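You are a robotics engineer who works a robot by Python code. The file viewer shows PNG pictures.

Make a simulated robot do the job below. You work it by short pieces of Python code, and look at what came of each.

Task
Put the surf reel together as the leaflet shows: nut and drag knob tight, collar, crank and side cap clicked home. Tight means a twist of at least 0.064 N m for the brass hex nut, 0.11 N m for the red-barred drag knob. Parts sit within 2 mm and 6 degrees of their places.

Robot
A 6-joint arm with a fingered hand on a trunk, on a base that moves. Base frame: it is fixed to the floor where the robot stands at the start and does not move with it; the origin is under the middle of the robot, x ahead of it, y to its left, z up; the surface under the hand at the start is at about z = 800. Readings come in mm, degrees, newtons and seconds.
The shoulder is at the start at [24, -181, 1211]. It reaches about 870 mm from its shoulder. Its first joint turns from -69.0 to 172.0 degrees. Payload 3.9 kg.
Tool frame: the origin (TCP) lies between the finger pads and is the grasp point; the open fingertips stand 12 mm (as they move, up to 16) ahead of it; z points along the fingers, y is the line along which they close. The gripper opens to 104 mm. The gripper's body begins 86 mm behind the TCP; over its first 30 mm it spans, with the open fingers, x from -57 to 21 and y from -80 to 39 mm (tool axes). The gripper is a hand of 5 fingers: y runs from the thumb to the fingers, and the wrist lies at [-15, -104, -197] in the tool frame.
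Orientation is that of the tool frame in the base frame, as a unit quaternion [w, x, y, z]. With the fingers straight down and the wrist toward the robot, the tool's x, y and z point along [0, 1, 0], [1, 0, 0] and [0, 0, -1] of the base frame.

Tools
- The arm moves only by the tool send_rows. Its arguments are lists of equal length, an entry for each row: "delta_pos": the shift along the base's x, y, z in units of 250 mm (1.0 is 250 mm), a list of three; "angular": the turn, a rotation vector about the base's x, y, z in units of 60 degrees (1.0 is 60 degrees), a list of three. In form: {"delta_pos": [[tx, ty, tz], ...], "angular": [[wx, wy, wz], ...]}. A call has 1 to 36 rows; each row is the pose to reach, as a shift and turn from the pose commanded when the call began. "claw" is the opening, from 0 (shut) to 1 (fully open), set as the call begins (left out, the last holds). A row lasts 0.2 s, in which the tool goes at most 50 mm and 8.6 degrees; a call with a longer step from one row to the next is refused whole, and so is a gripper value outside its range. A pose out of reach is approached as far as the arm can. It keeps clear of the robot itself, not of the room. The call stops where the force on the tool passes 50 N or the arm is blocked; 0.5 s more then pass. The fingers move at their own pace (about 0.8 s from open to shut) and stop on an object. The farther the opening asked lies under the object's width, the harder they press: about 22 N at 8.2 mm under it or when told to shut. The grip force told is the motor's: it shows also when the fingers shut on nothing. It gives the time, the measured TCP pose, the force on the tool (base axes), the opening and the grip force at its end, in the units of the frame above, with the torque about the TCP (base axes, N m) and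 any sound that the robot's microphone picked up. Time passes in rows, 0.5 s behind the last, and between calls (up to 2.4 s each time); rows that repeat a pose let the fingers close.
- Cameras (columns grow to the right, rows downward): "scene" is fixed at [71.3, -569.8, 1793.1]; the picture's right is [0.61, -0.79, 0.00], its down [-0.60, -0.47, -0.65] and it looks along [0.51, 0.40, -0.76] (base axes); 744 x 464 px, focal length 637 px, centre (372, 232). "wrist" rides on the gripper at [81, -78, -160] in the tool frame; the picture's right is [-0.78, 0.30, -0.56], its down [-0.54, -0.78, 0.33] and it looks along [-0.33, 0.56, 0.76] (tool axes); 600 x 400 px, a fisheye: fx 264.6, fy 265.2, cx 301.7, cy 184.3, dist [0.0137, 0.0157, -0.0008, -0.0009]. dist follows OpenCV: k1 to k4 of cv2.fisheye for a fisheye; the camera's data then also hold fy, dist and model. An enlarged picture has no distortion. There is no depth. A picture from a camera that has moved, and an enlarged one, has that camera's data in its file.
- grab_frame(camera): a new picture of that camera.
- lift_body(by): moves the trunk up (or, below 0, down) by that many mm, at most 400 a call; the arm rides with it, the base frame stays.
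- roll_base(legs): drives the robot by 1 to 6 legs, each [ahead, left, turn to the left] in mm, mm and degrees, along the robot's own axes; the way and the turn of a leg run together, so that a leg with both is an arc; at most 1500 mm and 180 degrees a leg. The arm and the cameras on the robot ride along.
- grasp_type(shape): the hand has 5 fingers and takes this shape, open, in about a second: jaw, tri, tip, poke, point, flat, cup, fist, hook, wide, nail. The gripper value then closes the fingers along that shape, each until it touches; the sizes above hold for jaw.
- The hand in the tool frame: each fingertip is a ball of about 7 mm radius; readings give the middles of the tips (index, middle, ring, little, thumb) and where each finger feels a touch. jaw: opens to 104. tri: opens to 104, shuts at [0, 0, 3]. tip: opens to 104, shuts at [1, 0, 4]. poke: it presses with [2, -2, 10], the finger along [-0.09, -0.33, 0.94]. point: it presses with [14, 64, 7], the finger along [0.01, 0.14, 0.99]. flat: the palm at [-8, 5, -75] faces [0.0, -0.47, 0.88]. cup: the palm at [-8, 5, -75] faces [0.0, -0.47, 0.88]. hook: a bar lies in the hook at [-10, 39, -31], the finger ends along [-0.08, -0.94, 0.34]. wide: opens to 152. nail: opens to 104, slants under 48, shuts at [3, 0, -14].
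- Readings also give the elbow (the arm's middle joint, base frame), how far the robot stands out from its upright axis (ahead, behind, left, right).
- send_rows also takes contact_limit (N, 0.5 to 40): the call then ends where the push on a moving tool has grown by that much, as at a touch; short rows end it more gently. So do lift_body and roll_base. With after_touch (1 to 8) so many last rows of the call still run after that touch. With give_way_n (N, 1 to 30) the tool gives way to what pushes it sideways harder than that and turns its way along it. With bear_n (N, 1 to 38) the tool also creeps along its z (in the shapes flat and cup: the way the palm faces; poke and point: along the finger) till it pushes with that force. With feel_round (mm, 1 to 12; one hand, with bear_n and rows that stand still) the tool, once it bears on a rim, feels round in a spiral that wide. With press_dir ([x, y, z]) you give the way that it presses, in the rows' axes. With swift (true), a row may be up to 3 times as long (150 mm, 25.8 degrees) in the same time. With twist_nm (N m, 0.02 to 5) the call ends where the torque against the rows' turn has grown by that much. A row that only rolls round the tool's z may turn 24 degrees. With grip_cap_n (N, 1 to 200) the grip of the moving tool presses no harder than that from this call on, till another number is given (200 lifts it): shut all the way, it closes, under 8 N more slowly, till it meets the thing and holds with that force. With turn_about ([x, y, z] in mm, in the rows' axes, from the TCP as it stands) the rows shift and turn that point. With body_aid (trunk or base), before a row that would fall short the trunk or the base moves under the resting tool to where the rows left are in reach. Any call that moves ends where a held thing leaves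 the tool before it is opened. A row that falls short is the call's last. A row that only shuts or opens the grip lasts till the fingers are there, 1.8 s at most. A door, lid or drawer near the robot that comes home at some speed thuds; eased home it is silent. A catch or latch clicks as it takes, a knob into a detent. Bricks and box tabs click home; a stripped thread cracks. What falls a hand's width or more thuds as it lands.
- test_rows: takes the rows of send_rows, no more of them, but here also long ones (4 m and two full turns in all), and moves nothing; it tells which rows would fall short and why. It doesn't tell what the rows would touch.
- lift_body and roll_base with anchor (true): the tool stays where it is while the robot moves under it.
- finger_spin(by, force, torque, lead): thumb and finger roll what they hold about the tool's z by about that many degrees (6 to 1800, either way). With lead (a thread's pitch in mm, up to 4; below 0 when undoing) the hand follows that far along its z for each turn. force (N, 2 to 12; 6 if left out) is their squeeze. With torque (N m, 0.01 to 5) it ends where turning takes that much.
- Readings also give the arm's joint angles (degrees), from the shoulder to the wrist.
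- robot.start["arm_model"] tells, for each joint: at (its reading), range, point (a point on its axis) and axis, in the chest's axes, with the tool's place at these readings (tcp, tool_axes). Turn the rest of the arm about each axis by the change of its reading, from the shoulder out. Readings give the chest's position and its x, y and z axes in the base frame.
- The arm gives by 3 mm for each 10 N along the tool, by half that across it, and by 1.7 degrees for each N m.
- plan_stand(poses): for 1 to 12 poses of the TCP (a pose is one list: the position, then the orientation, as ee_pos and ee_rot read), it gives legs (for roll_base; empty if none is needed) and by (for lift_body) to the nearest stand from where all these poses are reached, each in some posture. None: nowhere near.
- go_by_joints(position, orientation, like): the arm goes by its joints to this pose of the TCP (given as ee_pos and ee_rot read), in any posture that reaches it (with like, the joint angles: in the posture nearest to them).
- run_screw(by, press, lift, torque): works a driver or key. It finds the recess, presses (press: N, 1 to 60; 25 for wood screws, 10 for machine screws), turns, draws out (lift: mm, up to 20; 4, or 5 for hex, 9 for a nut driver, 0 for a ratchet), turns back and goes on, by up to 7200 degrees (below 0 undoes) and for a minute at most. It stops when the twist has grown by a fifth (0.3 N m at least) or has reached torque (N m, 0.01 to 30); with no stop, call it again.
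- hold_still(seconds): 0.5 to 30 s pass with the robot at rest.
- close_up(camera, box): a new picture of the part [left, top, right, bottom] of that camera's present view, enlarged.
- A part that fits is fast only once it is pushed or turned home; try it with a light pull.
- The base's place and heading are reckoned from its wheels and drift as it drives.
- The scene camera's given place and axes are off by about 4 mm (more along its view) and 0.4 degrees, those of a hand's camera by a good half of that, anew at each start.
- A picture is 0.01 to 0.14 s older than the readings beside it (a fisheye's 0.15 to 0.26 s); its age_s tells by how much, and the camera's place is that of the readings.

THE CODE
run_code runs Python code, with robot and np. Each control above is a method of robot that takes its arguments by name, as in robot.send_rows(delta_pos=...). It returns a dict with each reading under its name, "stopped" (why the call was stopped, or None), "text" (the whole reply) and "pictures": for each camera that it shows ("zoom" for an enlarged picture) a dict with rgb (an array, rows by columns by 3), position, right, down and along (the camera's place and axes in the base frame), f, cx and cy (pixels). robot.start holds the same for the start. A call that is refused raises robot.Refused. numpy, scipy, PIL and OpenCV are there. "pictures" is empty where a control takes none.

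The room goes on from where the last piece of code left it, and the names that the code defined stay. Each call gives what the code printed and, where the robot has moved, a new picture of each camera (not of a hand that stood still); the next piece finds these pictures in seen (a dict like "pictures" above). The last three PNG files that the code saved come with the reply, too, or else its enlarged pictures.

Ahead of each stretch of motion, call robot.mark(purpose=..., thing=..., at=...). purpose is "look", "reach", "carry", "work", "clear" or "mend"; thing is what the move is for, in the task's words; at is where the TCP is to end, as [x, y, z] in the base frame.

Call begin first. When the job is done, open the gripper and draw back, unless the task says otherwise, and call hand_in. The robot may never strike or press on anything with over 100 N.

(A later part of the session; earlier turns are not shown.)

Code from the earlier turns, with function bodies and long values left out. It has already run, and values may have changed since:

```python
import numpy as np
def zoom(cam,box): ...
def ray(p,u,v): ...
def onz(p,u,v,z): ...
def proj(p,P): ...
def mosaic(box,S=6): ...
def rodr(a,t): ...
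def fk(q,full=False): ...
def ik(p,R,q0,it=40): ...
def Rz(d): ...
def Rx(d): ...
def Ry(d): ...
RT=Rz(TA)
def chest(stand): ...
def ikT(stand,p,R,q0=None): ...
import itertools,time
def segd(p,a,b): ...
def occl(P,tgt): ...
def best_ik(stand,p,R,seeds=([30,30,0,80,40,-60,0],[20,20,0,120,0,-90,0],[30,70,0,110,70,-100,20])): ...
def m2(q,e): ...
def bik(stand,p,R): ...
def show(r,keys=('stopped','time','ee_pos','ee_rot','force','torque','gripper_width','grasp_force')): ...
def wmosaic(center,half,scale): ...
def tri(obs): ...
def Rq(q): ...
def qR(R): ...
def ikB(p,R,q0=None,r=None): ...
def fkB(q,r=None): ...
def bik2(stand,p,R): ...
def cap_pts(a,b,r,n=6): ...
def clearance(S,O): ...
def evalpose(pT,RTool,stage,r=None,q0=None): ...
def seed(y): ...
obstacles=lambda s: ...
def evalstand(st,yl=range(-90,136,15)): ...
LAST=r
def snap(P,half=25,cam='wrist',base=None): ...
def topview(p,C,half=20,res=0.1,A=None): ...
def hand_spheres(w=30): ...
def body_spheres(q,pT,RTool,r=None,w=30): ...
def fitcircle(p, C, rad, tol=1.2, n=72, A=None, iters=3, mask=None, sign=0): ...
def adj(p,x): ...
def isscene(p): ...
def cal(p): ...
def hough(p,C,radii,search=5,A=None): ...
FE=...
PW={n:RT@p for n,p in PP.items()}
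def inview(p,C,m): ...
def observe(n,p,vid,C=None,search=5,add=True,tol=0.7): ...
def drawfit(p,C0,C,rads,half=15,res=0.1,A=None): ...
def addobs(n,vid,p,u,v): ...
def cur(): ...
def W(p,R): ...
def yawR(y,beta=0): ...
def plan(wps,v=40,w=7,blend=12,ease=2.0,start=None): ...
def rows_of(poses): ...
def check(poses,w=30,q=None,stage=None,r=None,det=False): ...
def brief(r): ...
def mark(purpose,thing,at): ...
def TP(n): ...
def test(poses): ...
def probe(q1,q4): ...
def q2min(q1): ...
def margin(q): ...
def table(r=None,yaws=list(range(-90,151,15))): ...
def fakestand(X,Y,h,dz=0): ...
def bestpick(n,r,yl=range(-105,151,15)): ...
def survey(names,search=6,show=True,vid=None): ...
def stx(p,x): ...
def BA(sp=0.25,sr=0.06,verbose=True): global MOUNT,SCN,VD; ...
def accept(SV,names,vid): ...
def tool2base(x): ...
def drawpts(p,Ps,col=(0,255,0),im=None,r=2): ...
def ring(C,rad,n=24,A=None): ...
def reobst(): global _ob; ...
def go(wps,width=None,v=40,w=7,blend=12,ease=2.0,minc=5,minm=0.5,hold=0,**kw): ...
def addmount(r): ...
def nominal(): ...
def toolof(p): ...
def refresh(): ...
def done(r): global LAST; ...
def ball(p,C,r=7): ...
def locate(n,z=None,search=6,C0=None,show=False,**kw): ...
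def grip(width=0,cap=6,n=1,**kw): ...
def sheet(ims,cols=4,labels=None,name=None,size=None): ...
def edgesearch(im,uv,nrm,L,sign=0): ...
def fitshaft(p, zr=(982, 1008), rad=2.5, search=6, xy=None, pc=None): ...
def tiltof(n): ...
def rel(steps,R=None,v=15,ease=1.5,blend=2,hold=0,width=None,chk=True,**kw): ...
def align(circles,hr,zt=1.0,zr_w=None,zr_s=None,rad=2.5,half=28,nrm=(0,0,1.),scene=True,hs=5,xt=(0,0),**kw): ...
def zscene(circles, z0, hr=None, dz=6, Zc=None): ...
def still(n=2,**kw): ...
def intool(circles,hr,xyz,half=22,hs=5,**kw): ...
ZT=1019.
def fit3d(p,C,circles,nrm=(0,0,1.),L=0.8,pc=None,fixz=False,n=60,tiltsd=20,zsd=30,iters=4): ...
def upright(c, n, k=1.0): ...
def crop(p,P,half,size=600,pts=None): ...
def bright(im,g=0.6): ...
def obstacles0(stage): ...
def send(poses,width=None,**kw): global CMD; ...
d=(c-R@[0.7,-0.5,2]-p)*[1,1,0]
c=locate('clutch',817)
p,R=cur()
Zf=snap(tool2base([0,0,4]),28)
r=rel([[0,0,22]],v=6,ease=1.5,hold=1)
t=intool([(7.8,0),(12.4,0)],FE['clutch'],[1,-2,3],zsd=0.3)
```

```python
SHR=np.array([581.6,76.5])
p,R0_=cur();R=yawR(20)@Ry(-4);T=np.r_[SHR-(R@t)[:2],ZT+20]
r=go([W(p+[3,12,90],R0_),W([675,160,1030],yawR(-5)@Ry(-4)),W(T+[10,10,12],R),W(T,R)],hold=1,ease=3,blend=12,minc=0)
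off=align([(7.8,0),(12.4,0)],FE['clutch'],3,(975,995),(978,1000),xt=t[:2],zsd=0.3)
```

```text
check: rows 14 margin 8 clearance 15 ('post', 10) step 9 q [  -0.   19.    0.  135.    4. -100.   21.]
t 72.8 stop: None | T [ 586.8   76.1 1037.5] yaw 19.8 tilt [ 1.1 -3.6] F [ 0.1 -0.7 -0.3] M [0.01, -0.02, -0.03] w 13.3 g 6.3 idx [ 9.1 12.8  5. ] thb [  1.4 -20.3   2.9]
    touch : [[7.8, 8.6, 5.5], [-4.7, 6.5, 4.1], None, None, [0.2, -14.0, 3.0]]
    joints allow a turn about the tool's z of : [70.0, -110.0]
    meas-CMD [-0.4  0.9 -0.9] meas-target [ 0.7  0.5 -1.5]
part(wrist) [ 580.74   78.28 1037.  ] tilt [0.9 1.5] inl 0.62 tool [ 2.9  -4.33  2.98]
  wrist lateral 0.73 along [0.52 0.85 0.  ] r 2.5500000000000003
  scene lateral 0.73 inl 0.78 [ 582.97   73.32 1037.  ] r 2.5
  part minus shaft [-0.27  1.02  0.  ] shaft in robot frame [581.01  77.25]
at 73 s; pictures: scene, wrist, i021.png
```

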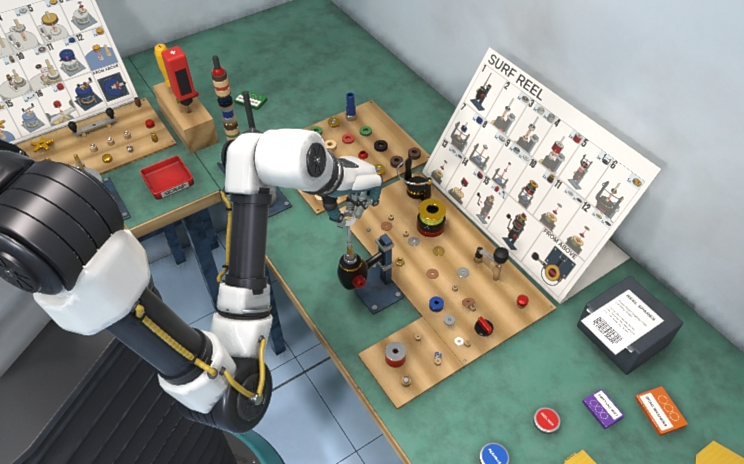

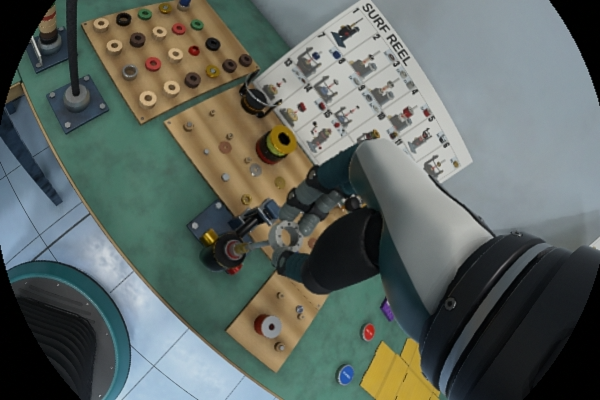

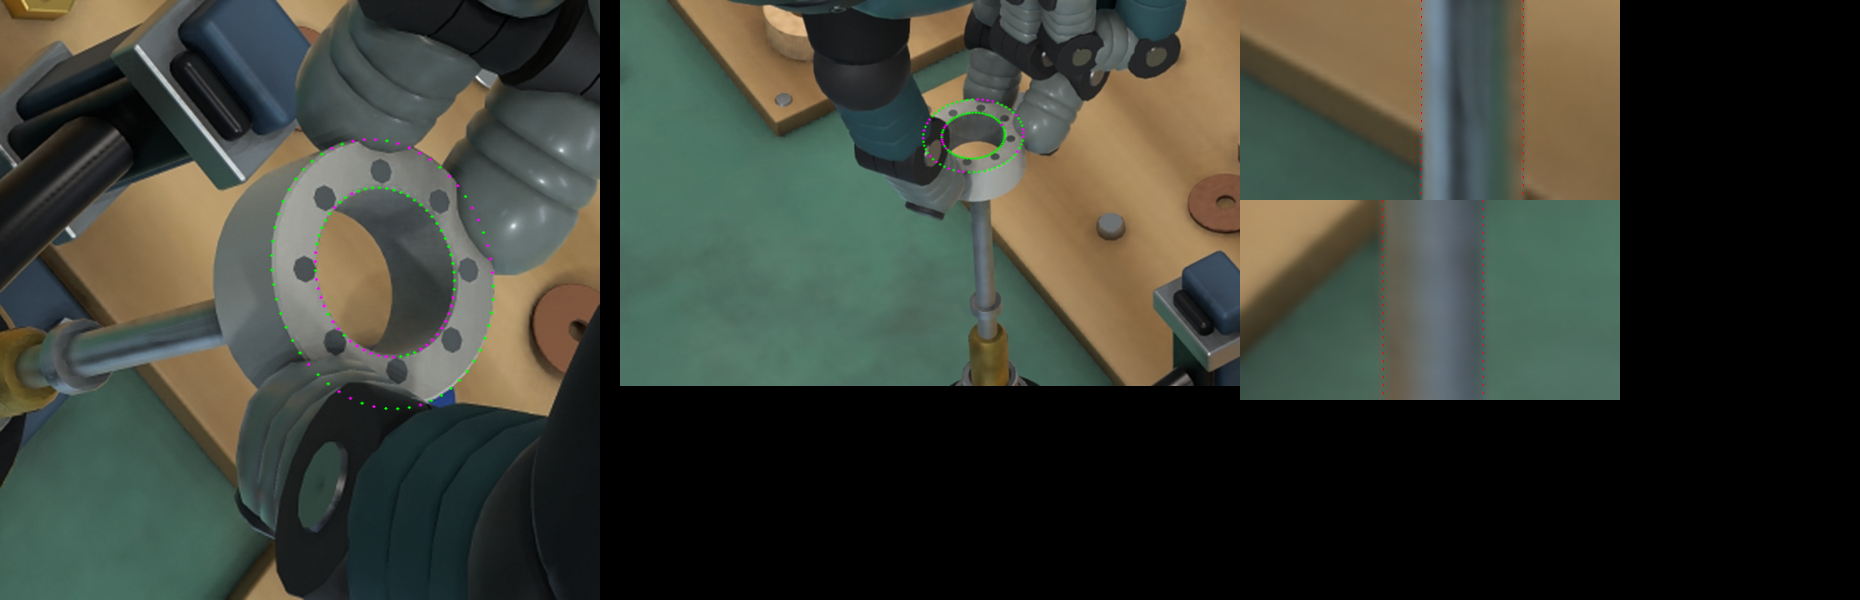

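```python
mark('carry','roller clutch',[586,75,947])
p,R=cur()
r=rel([-off+[0,0,-6],-off+[0,0,958.5-p[2]]],v=12,hold=2,contact_limit=4)
off=align([(7.8,0),(12.4,0)],FE['clutch'],3,(970,985),(970,990),xt=t[:2],zsd=0.3)
```

```text
t 76.8 stop: None | T [584.9  75.  955. ] yaw 19.8 tilt [ 1.4 -3.4] F [0.7 0.2 0.5] M [-0.02, 0.0, -0.04] w 13.6 g 5.9 idx [ 9.1 12.8  5. ] thb [  0.1 -20.1   2.6]
    mean force : [0.3, -0.18, 0.27]
    touch : [[8.3, 8.3, 6.0], [-5.0, 7.1, 4.3], None, None, [1.5, -14.0, 2.5]]
    joints allow a turn about the tool's z of : [20.0, -110.0]
    meas-CMD [-2.6  0.8 -1.8] meas-target [-1.2 -1.2 -3.5]
part(wrist) [579.67  77.15 952.04] tilt [2.2 2.4] inl 0.64 tool [ 2.4  -4.03  3.01]
  wrist lateral -0.07 along [0.51 0.86 0.  ] r 2.25
  scene lateral 0.37 inl 0.75 [583.77  73.95 952.04] r 2.5
  part minus shaft [-0.36  0.12  0.  ] shaft in robot frame [580.03  77.03]
at 77 s; pictures: scene, wrist, i022.png
```

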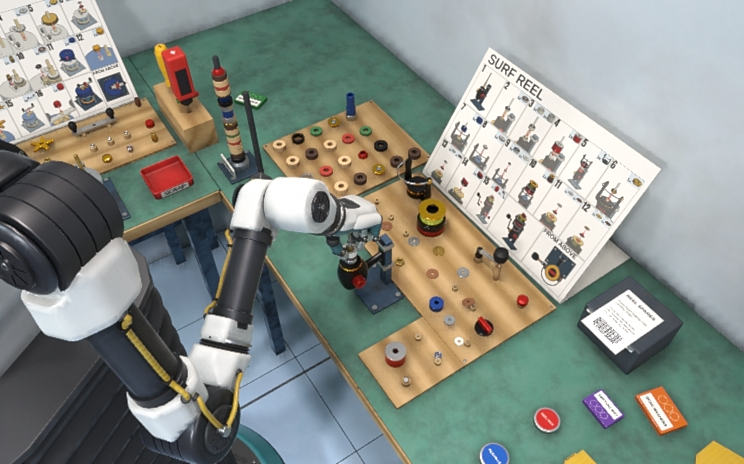

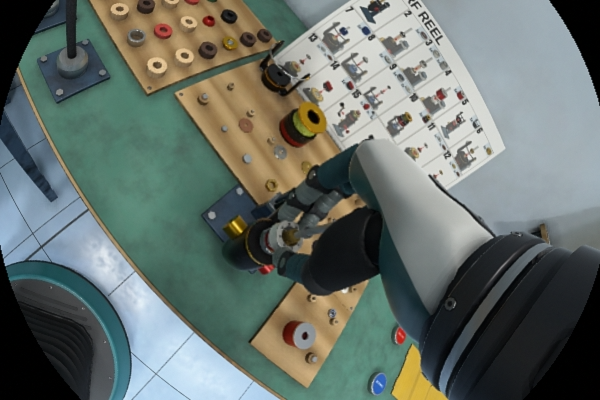

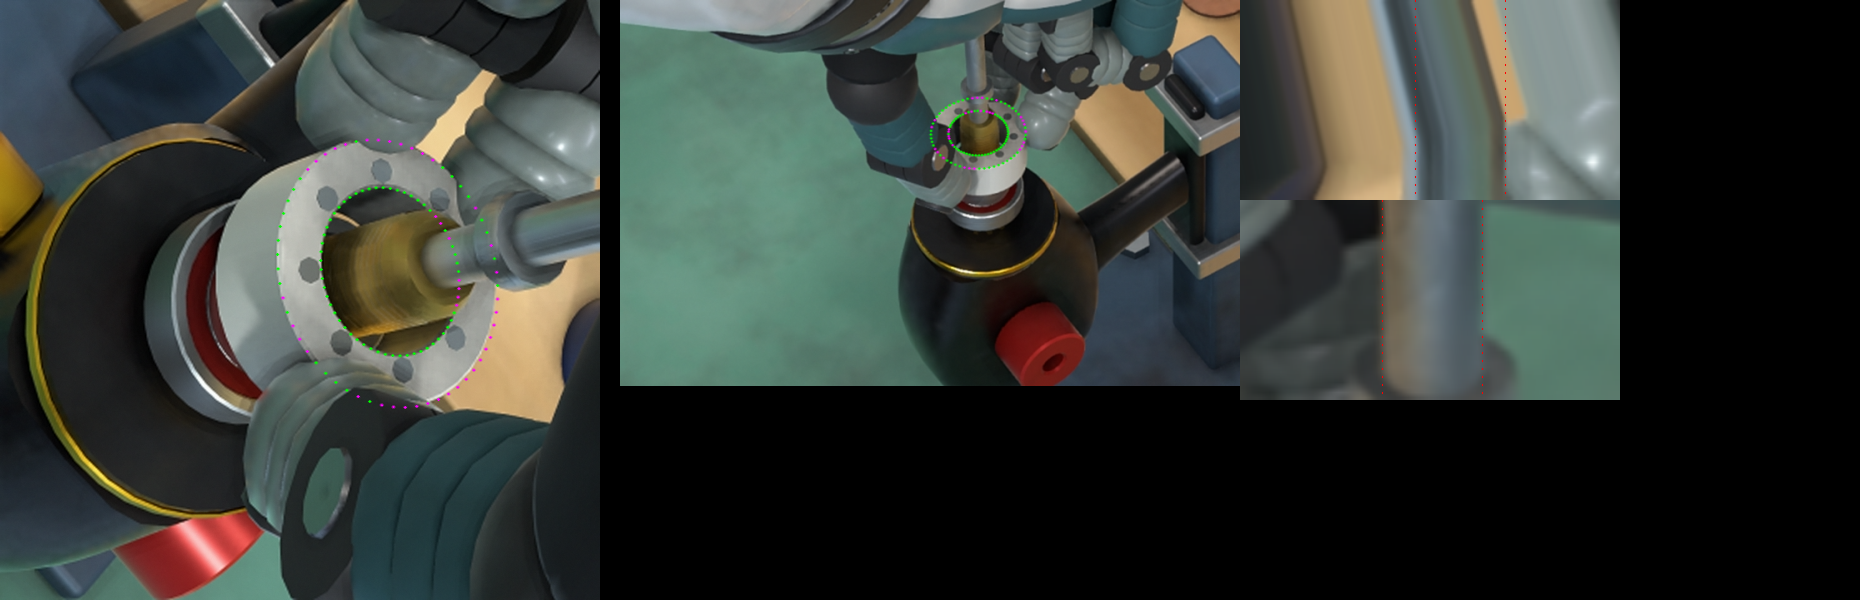

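```python
r=rel([[0.3,-0.1,-1],[0.3,-0.1,-8]],v=3,ease=1,contact_limit=3.5)
refresh();C=np.r_[PW['shaft'][:2],940]
Zf=snap(tool2base([2,-3,8]),25);Zc=snap(C,30,'scene')
sheet([crop(Zc,C,25,600),Zf['rgb']],2)
```

```text
t 78.1 stop: None | T [586.   74.9 948.6] yaw 19.8 tilt [ 1.5 -3.3] F [ 0.6 -0.6 -0.1] M [-0.03, 0.0, 0.04] w 14.0 g 6.1 idx [ 9.1 12.8  5. ] thb [  0.1 -20.1   2.6]
    touch : [[9.0, 8.3, 4.5], [-5.0, 6.0, 4.3], None, None, [1.3, -14.9, 2.9]]
    joints allow a turn about the tool's z of : [20.0, -110.0]
    meas-CMD [-1.8  0.7 -0.2] meas-target [ 1.5 -1.5  1.4]
at 78 s; pictures: scene, wrist, i023.png
```

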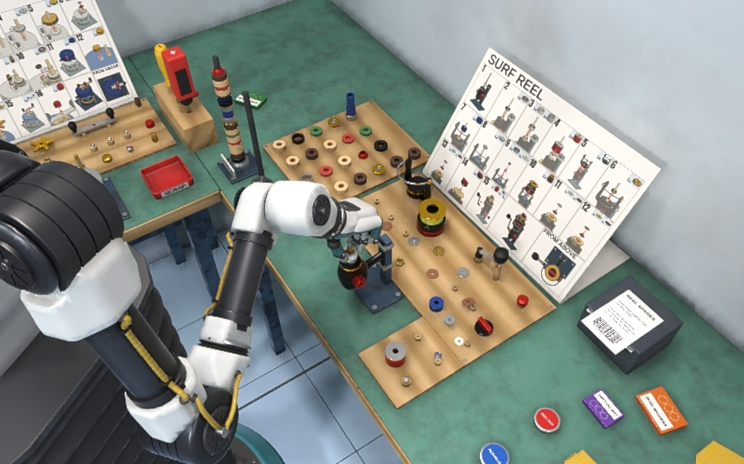

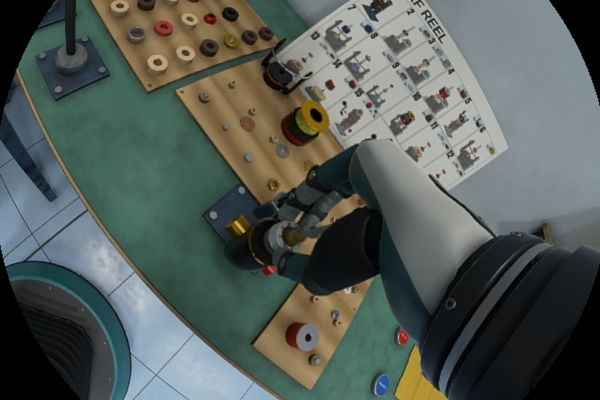

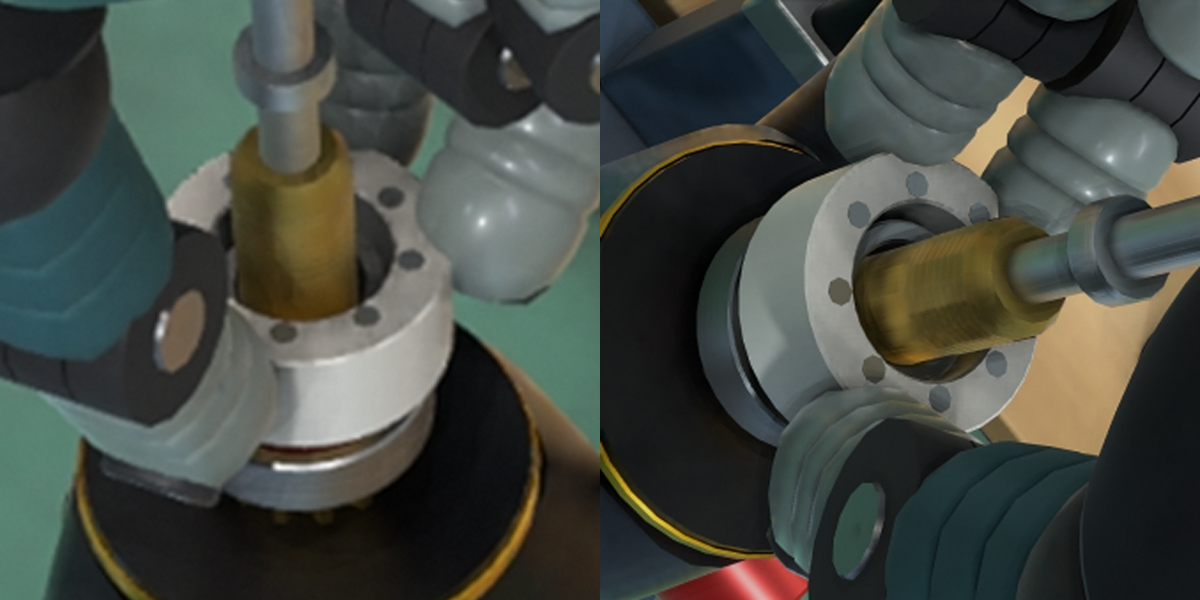

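```python
p,R=cur();STAGE=4
mark('clear','roller clutch',[584,70,1042])
co=TP('collar')+[-2,2,0];R2=yawR(20)
ps=[(p,R),(p,R)]+plan([W(p+[0,0,92],R),W([582,20,1035],R2)],start=(p,R),v=35,blend=8,ease=2)
print(check(ps),test(ps))
ps=[(p,R),(p,R)]+plan([W(p+[0,0,95],R),W([590,0,1035],R2),W(co+[0,0,120],R2),W(co+[0,0,24],R2)],start=(p,R),v=40,blend=10,ease=2.5);ps+=[ps[-1]]
print(check(ps[6:],w=54),test(ps))
for q in ps[:9]:print(q[0].round())
```

```text
check: rows 9 margin -99 clearance -8 ('shaft', 18) step 41 q [-34.  81.   0. 141.  27. -59.  75.]
(-99, np.float64(-7.651625419791144), np.float64(41.19156078647384)) would fall short: row 8, 9 (row 8: the arm can't take that pose from this posture; short by 8.0 mm and 1.0 degrees; the last pose is in reach with the trunk moved by -350.0 mm; with body_aid the robot looks for a place from which the rows are in reach)
check: rows 9 margin -99 clearance 64 ('shaft', 27) step 50 q [-41.  52.   0. 112.   7. -37.  56.]
(-99, np.float64(63.50240434088889), np.float64(49.803819211128925)) would fall short: row 7, 8, 9, 10, 11, 12, 13, 14, 15 (row 7: the arm can't take that pose from this posture; short by 12.0 mm and 1.0 degrees; another posture of the arm reaches the last pose; with body_aid the robot looks for a place from which the rows are in reach)
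[588.  77. 949.]
[588.  77. 949.]
[588.  77. 958.]
[588.  77. 982.]
[ 588.   77. 1020.]
[ 588.   61. 1042.]
[ 589.   22. 1038.]
[ 588.  -12. 1022.]
[584. -38. 993.]
at 78 s; pictures: scene, wrist
```

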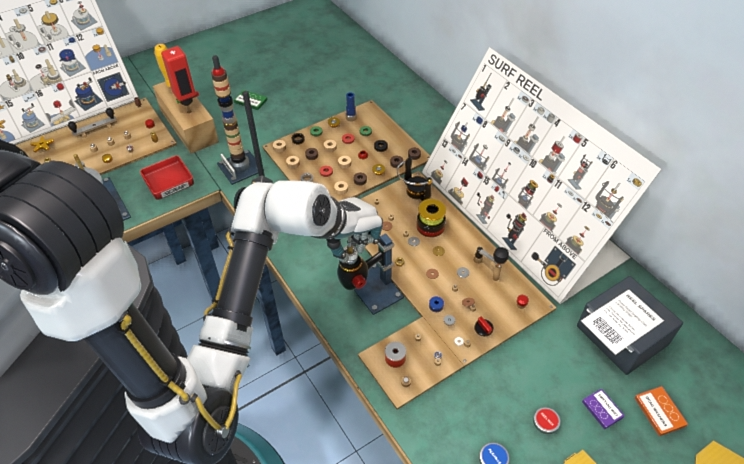

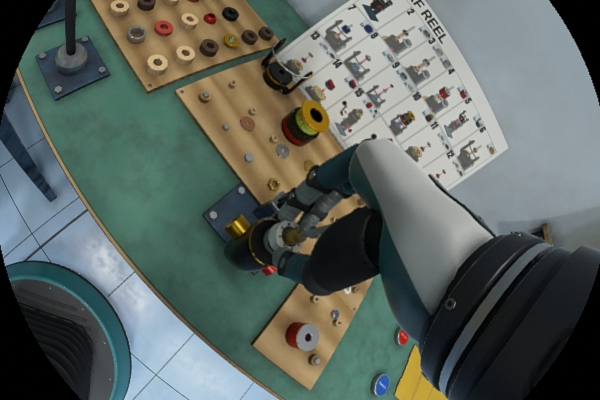

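```python
from scipy.optimize import minimize
ONBOARD={'spool':cap_pts((808,136,830),(808,136,838),31,2),'rotorb':cap_pts((842,231,825),(842,231,825),26,1)+cap_pts((842,268,830),(842,268,872),8,4)+cap_pts((842,195,830),(842,195,872),8,4)+[np.r_[842-45*np.cos(a),231+38*np.sin(a),868,3] for a in np.linspace(-1.5,1.5,7)],
 'crank':cap_pts((834,16,815),(834,16,838),9,3)+cap_pts((834,-48,815),(834,-48,875),15,4)+cap_pts((834,16,838),(834,-48,850),6,5),'knob':[np.array([741,-112,818,19.])],'collar':[np.array([580,-75,818,22.])]}
LEAF=np.array([np.r_[895+(z-800)*0.42+30,y,z,30] for z in np.arange(820,1100,45) for y in np.arange(-120,290,45)])
def allobs():
    O=dict(obstacles(STAGE));O.update({k:np.array(v) for k,v in ONBOARD.items()});O['leaf']=LEAF;return np.vstack(list(O.values()))
def rp(x): return (np.array(x[:3],float),yawR(x[3])@Ry(x[4]))
def xof(p,R):
    y=np.degrees(np.arctan2(R[1,1],R[0,1]));Q=yawR(y).T@R;return np.r_[p,y,np.degrees(np.arctan2(Q[0,2],Q[2,2]))]
def route(a,b,extra=((0,0,0,14),),w=40,nv=1,init=None,q0=None,r=None,cmin=18,verbose=True,maxfev=350):
    xa,xb=xof(*a),xof(*b);O=allobs();E=np.array(list(extra)+[(0,w/2+9,3,10),(0,-w/2-9,3,10)],float)
    q0=ikB(RT@a[0],RT@a[1],np.array(LAST['joint angles'],float) if q0 is None else q0,r)[0]
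    def mk(v):
        v=v.reshape(nv,4);return [rp(np.r_[v[i],xa[4]+(xb[4]-xa[4])*(i+1)/(nv+1)]) for i in range(nv)]+[b]
    def cost(v,det=False):
        ps=plan(mk(v),v=28,w=8,blend=20,ease=0.01,start=a);q=q0;J=0;pen=0;pp=a[0];mm=99;cc=999;mq=0
        for k,(p,R) in enumerate(ps):
            q2,e=ikB(RT@p,RT@R,q,r);J+=np.linalg.norm(p-pp)+1.0*np.linalg.norm(q2-q);pp=p;q=q2
            S=np.vstack([body_spheres(q,p,R,r,w=w),np.c_[E[:,:3]@R.T+p,E[:,3]]])
            c=(np.linalg.norm(S[:,None,:3]-O[None,:,:3],axis=2)-S[:,None,3]-O[None,:,3]).min();c=min(c,(S[:,2]-S[:,3]).min()-808)
            m=margin(q);last=k==len(ps)-1
            pen+=20*min(e,50)+30*max(0,4-m)+8*max(0,q[1]-62)+(0 if last else 10*max(0,cmin-c))+10*max(0,20-q[3]);mm=min(mm,m if e<1 else -99);cc=min(cc,c);mq=max(mq,q[1])
        return (J,pen,mm,cc,mq) if det else J+pen
    base=np.concatenate([(xa+(xb-xa)*(i+1)/(nv+1))[:4] for i in range(nv)])
    inits=[base,base+np.tile([50,0,0,0],nv),base+np.tile([40,0,50,0],nv),base+np.tile([0,0,60,0],nv)]+([np.array(init,float).ravel()] if init is not None else [])
    v0=min(inits,key=cost)
    if cost(v0,True)[1]>0 or v0 is not base:
        sim=np.vstack([v0]+[v0+np.eye(len(v0))[i]*(25 if i%4<3 else 12) for i in range(len(v0))])
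        v0=minimize(cost,v0,method='Nelder-Mead',options=dict(initial_simplex=sim,maxfev=maxfev,xatol=3,fatol=3)).x
    if verbose: print('route',v0.reshape(nv,4).round().tolist(),'len %.0f pen %.0f margin %.0f clear %.0f q2max %.0f'%cost(v0,True))
    return mk(v0)
t0=time.time();p,R=cur();del ONBOARD['collar']
A_=W(p+[0,0,96],R);B_=W(co+[0,0,70],yawR(10))
wp=route(A_,B_,w=54,nv=2);print(time.time()-t0)
```

```text
route [[609.0, 53.0, 1054.0, 10.0], [587.0, 2.0, 979.0, -13.0]] len 350 pen 187 margin -99 clear 18 q2max 70
5.093520402908325
at 78 s; pictures: none, as the robot has not moved
```

```python
for z,yaw in ((1040,15),(1040,-10),(960,15),(900,15)):
    print('z',z,'yaw',yaw,'  Y:',list(range(100,-121,-40)))
    for X in (580,620,660,700):
        o=[evalpose(np.array([X,Y,z],float),yawR(yaw),0) for Y in range(100,-121,-40)]
        print('  ',X,' '.join('%3d(%2d)'%(x[0],x[2][1]) if x[0]>-99 else '      -' for x in o))
wp=route(A_,B_,w=54,nv=2,init=[[645,55,1042,12],[645,-40,950,5]])
```

```text
z 1040 yaw 15   Y: [100, 60, 20, -20, -60, -100]
   580  10( 9)   5(29)       -       -       -       -
   620  15(16)  12(33)       -       -       -       -
   660  18(19)  20(34)  17(56)       -       -       -
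   700  21(22)  25(33)  26(48)       -       -       -
z 1040 yaw -10   Y: [100, 60, 20, -20, -60, -100]
   580   5(-4)   7( 7)   7(24)       -       -       -
   620  11( 2)   9(13)  10(29)   8(68)       -       -
   660  13( 7)  12(17)  13(31)  17(51)       -       -
   700  16(11)  15(20)  17(31)  23(45)       -       -
z 960 yaw 15   Y: [100, 60, 20, -20, -60, -100]
   580   6( 7)  15(21)  13(39)       -       -       -
   620  11(13)  21(24)  19(40)  19(67)       -       -
   660  20(16)  25(27)  26(39)  26(56)       -       -
   700  27(18)  32(27)  34(38)  33(50)  34(66)       -
z 900 yaw 15   Y: [100, 60, 20, -20, -60, -100]
   580   4( 6)  13(16)  22(28)  22(42)  19(63)       -
   620   9(10)  18(20)  28(30)  28(42)  29(58)       -
   660  13(14)  20(22)  29(31)  34(41)  35(53)  27(67)
   700  25(16)  24(23)  30(31)  38(40)  42(49)  42(58)
route [[603.0, 66.0, 1061.0, 14.0], [608.0, 1.0, 975.0, -8.0]] len 348 pen 189 margin -99 clear 18 q2max 70
at 78 s; pictures: none, as the robot has not moved
```

```python
for z in (836,860,880):
    print(z,[(y,round(x[0]),round(x[1]),round(x[2][1])) for y in (-20,-10,0,10,20) for x in [evalpose(np.r_[co[:2],z],yawR(y),4)]])
B_=W(np.r_[co[:2],868],yawR(-5))
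wp=route(A_,B_,w=54,nv=2,init=[[630,50,1042,0],[610,-35,930,-5]])
```

```text
836 [(-20, 25, 38, 28), (-10, 29, 59, 32), (0, 33, 80, 36), (10, 31, 94, 41), (20, 29, 91, 45)]
860 [(-20, 28, 39, 31), (-10, 30, 60, 36), (0, 30, 81, 41), (10, 28, 99, 47), (20, 24, 95, 53)]
880 [(-20, 27, 46, 34), (-10, 26, 65, 40), (0, 26, 85, 47), (10, 23, 104, 54), (20, 18, 98, 62)]
route [[610.0, 51.0, 1054.0, 10.0], [595.0, 13.0, 970.0, -1.0]] len 333 pen 2 margin 10 clear 18 q2max 40
at 78 s; pictures: none, as the robot has not moved
```

```python
def leave(up,wps,width,wait=2,hold=2,v=40,blend=10):
    p,R=cur()
    ps=[(p,R)]*wait+plan([up]+wps,start=(p,R),v=v,blend=blend,ease=2.5);ps+=[ps[-1]]*hold
    k=next(i for i,x in enumerate(ps) if x[0][2]>up[0][2]-15)
    check(ps[:k],w=width);m,c,j=check(ps[k:],w=width,q=ikB(RT@ps[k][0],RT@ps[k][1],LAST['joint angles'])[0]);t=test(ps)
    if 'short' in t or c<4 or j>25: raise Exception(t)
    return send(ps,width)
mark('clear','roller clutch',np.r_[co[:2],868])
r=leave(A_,wp,54)
FE['collar']=(17.7,5.5)
c=locate('collar',834.2,show=True);p,R=cur();print(p,R.T@(c-p))
z,o=zscene([(7.8,0),(12.4,0)],941);sheet([o])
```

```text
check: rows 5 margin 11 clearance -8 ('shaft', 18) step 8 q [ -2.  18.   0. 133.   3. -96.  21.]
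check: rows 11 margin 9 clearance 44 ('shaft', 24) step 10 q [-34.  40.   0. 116.  -2. -60.  70.]
t 83.2 stop: None | T [574.4 -75.6 866.8] yaw -4.7 tilt [ 0.  -0.3] F [ 0.9 -0.1  0.2] M [-0.01, 0.0, 0.04] w 53.8 g 0.0 idx [10.  34.   3.8] thb [  0.  -34.7   3. ]
    mean force : [-0.1, 0.12, -0.36]
    joints allow a turn about the tool's z of : [80.0, -60.0]
    meas-CMD [-3.3 -0.1 -0.6] meas-target [-3.3 -2.6 -1.2]
collar at [575.3  -71.81 834.2 ] shift [-4.38  3.22  0.  ] r 17.77 inl 0.88
[573.76906498 -74.90143736 867.18396673] [ 3.32379377  1.23559547 32.97344327]
height 942.79 lateral [-0.21  0.12] tilt [0. 0.] inl 0.81
at 83 s; pictures: scene, wrist, i024.png, i025.png
```

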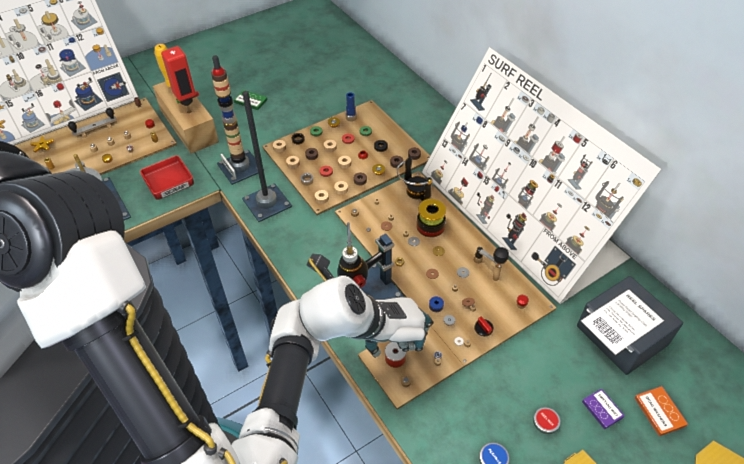

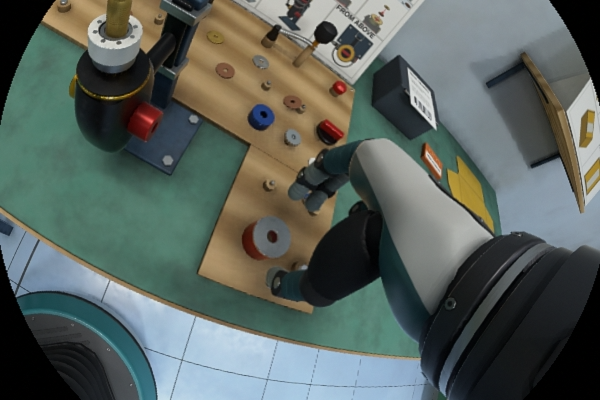

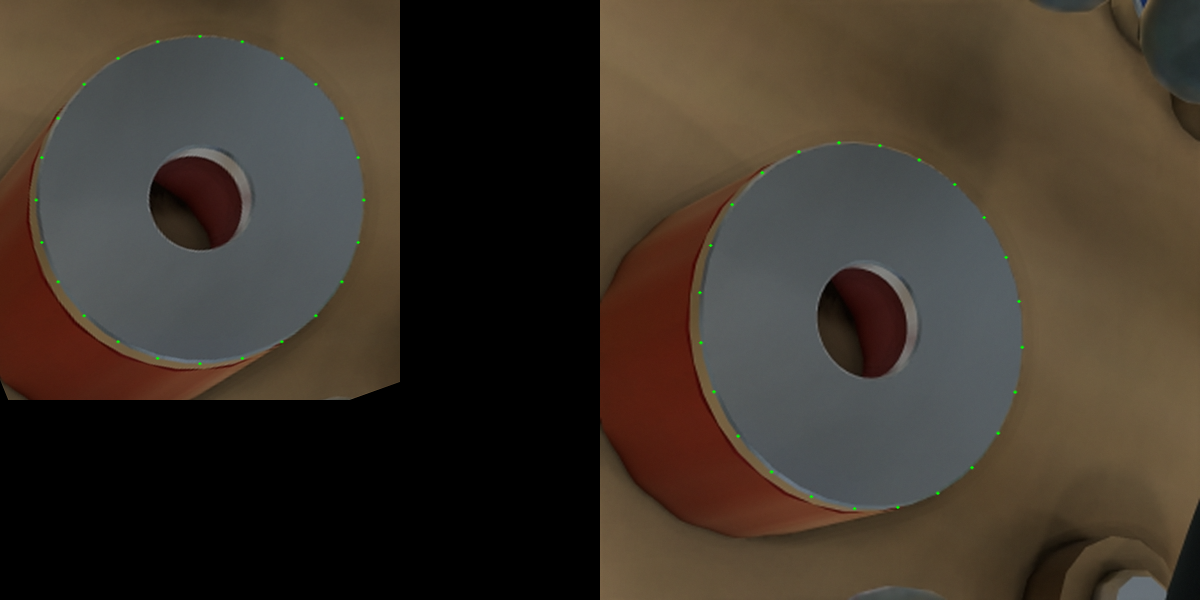

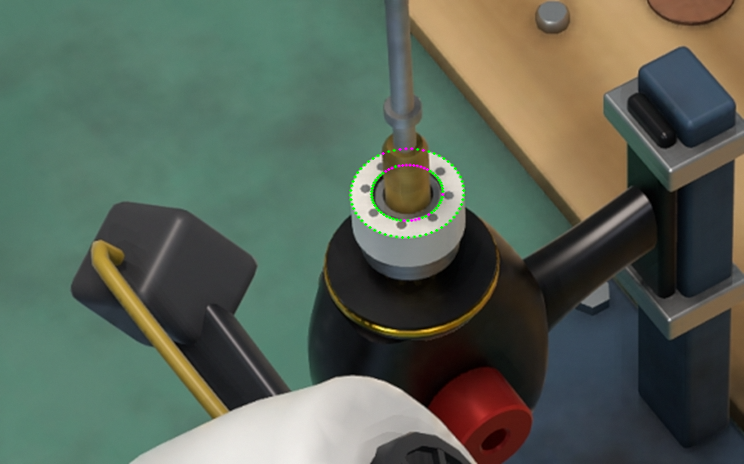

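```python
V6=dict(red=zoom('wrist',[115,92,180,157]),reel=zoom('wrist',[60,0,210,160]),parts=zoom('wrist',[240,65,350,155]),crank=zoom('wrist',[255,5,350,100]),bb=zoom('wrist',[255,140,325,200]))
sheet([v['rgb'] for v in V6.values()][:4],4)
p,R=cur();R=yawR(-5);d=(c-R@[1.5,-2,0]-p)*[1,1,0]
mark('reach','red collar',np.r_[(p+d)[:2],834])
r=rel([d+[0,0,-14],d+[0,0,834.5-p[2]]],R=R,v=12,hold=1)
c=locate('collar',834.2);p,R=cur();print(p,R.T@(c-p))
```

```text
t 84.6 stop: None | T [579.1 -73.9 834.7] yaw -5.4 tilt [ 0.  -0.2] F [0.1 0.9 0. ] M [0.01, 0.0, 0.01] w 53.8 g 0.1 idx [10.  34.   3.8] thb [  0.  -34.7   3. ]
    joints allow a turn about the tool's z of : [90.0, -170.0]
    meas-CMD [-2.   0.2 -0. ] meas-target [ 1.9 -0.4  0.2]
collar at [574.92 -72.81 834.2 ] shift [-4.76  2.22  0.  ] r 17.77 inl 0.86
[578.29498176 -74.41877943 834.7150222 ] [ 1.28933338 -3.51300688  0.51082697]
at 85 s; pictures: scene, wrist, i026.png
```

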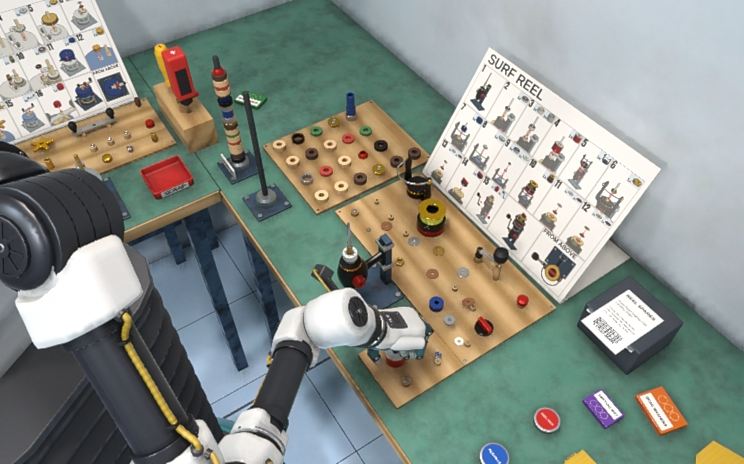

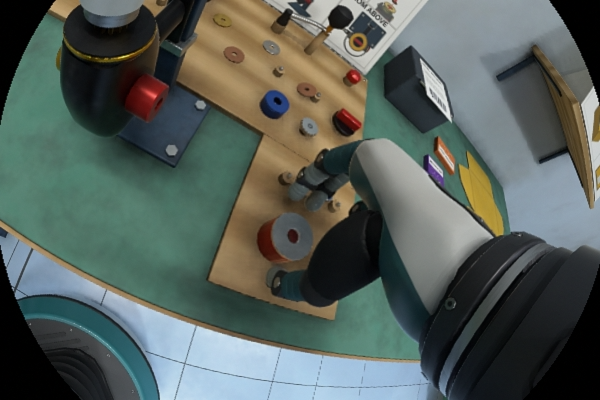

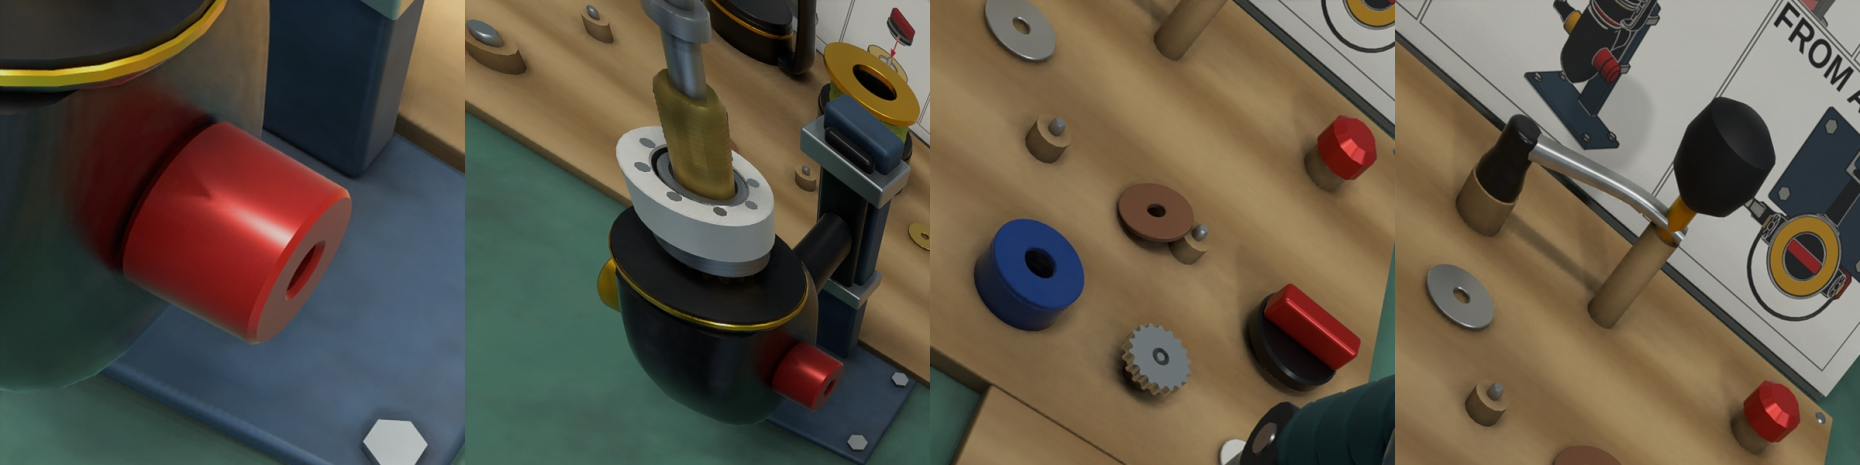

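```python
r=grip(0,10);print(r['fingertips'])
t=intool([(17.75,0),(5.55,0)],FE['collar'],[1.3,-3,0],half=28,zsd=0.3);sheet([intool.im])
```

```text
t 86.3 stop: None | T [579.4 -74.3 834.5] yaw -5.4 tilt [ 0.  -0.2] F [ 0.8 -0.1 -0.1] M [-0.01, 0.01, -0.02] w 29.1 g 9.8 idx [ 9.  20.2  3.7] thb [ -0.2 -24.1   3. ]
    mean force : [-0.04, 0.02, 0.07]
    touch : [[6.4, 15.6, 4.5], [-6.5, 16.1, 3.3], None, None, [0.8, -17.9, 3.4]]
    joints allow a turn about the tool's z of : [90.0, -170.0]
[[9.0, 20.2, 3.7], [-7.1, 20.6, 3.8], [-24.8, -7.8, -59.5], [-36.1, -8.3, -66.0], [-0.2, -24.1, 3.0]]
tool [ 0.47 -1.62  0.  ] table [577.03 -74.2  834.59] tilt [1.4 0.4] inl 0.84
at 86 s; pictures: scene, wrist, i027.png
```

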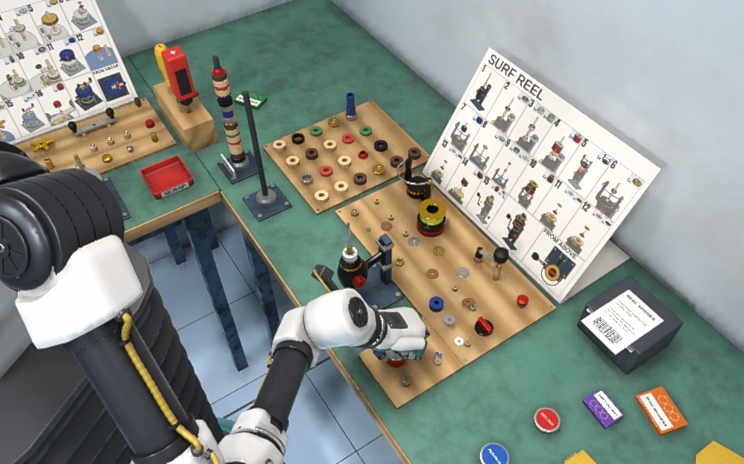

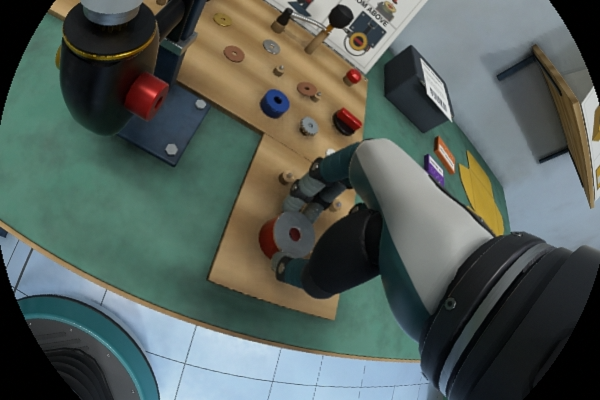

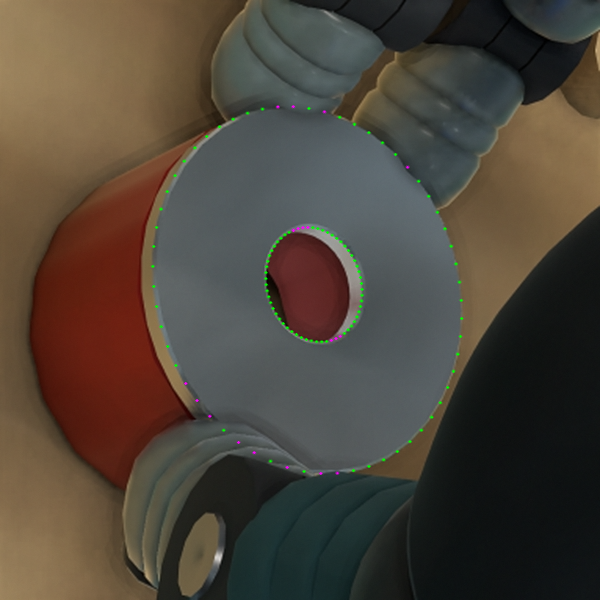

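```python
SHR=np.array([581.0,77.0])
p,R0_=cur();R=yawR(15);T=np.r_[SHR-(R@t)[:2],ZT+11]
A_=W(p+[0,0,30],R0_);B_=W(T+[0,0,34],R)
wp=route(A_,B_,extra=[(0,0,14,24)],w=30,nv=2,init=[[595,0,960,0],[615,45,1062,8]],cmin=12)
mark('carry','red collar',np.r_[T[:2],946])
r=go([A_]+wp+[W(T,R)],hold=2,ease=3,blend=9,minc=0)
CO=[(17.75,0),(5.55,0)]
off=align(CO,FE['collar'],0,(972,985),(976,992),xt=t[:2],zsd=0.3,half=40)
```

```text
route [[595.0, 8.0, 973.0, -4.0], [596.0, 50.0, 1079.0, 6.0]] len 354 pen 3 margin 6 clear 4 q2max 39
check: rows 15 margin 6 clearance 37 ('shaft', 21) step 8 q [ -2.  19.   0. 135.   4. -99.  28.]
t 89.6 stop: None | T [ 585.1   77.1 1028.2] yaw 15.1 tilt [-0.2  0.3] F [0.2 0.4 0.2] M [-0.01, 0.01, 0.01] w 28.5 g 10.1 idx [ 9.  20.2  3.7] thb [ -0.2 -24.1   3. ]
    mean force : [0.27, -0.37, -0.07]
    touch : [[5.9, 15.8, 3.7], [-8.2, 15.6, 2.8], None, None, [0.2, -17.8, 2.8]]
    joints allow a turn about the tool's z of : [60.0, -120.0]
    meas-CMD [-0.1 -0.6 -1.9] meas-target [ 2.4  0.1 -1.8]
part(wrist) [ 581.45   78.38 1029.  ] tilt [0.1 1.6] inl 0.94 tool [ 0.36 -1.56 -0.  ]
  wrist lateral 9.90 along [0.54 0.84 0.  ] r 2.25
  scene lateral -0.10 inl 0.78 [ 584.95   75.23 1029.  ] r 2.45
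  part minus shaft [4.85 8.65 0.  ] shaft in robot frame [576.6   69.73]
at 90 s; pictures: scene, wrist, i028.png
```

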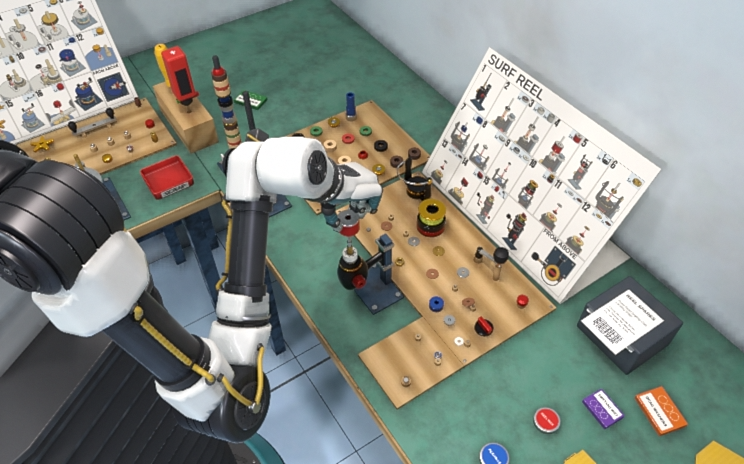

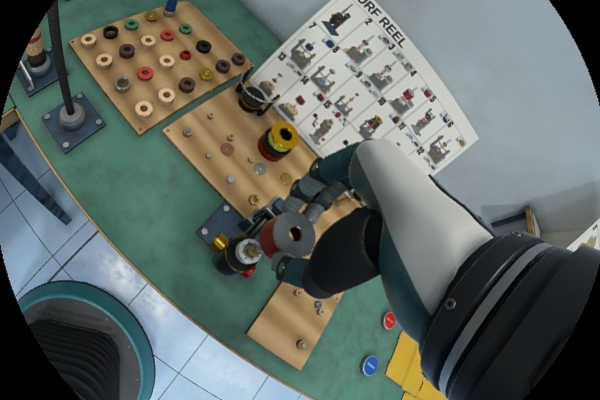

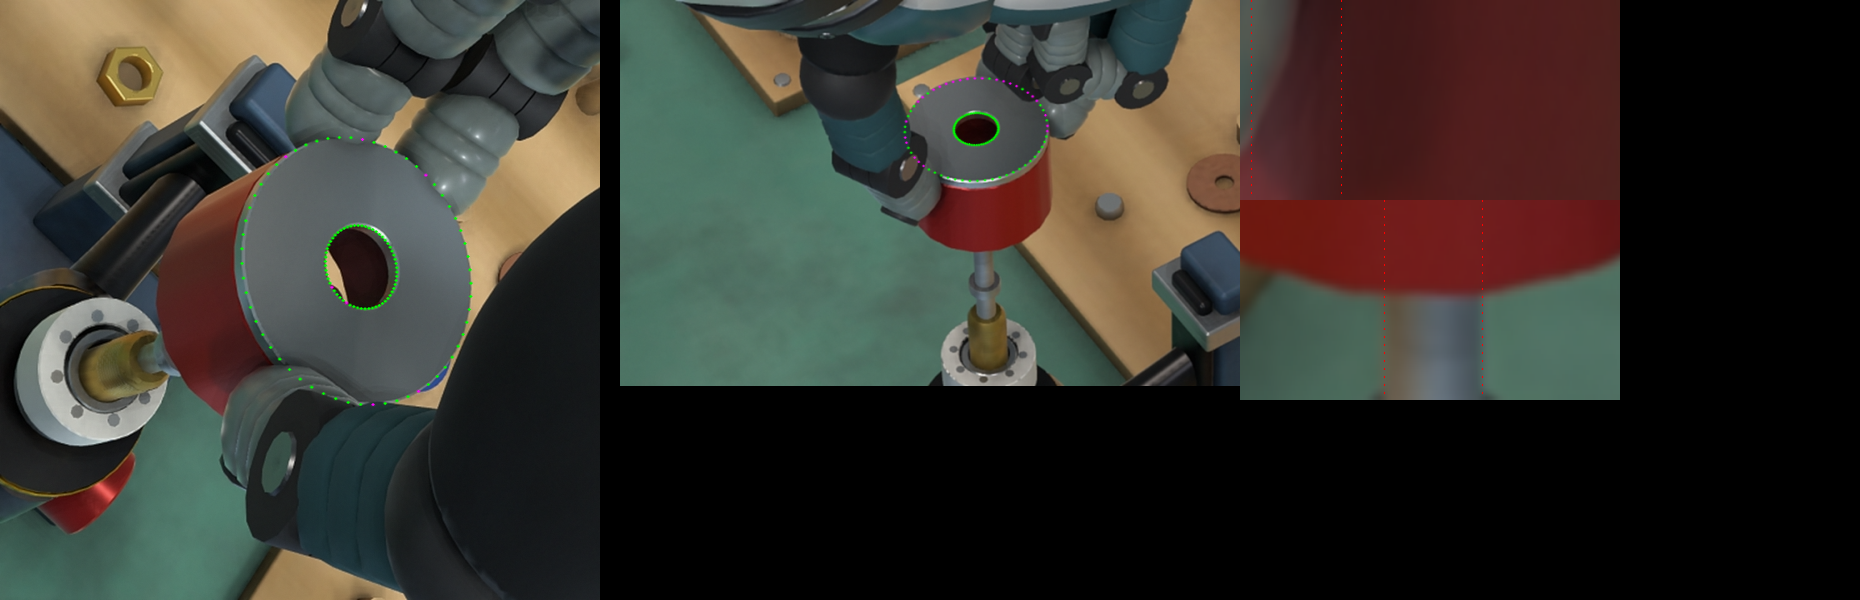

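```python
off=align(CO,FE['collar'],0,(944,956),(944,956),rad=5,xt=t[:2],zsd=0.3,half=48)
```

```text
part(wrist) [ 581.45   78.39 1029.  ] tilt [-0.1  1.6] inl 0.92 tool [ 0.37 -1.56 -0.  ]
  wrist lateral 3.11 along [0.54 0.84 0.  ] r 5.2
  scene lateral -0.09 inl 0.84 [ 584.94   75.24 1029.  ] r 5.050000000000001
  part minus shaft [1.57 2.68 0.  ] shaft in robot frame [579.88  75.7 ]
at 90 s; pictures: i029.png
```

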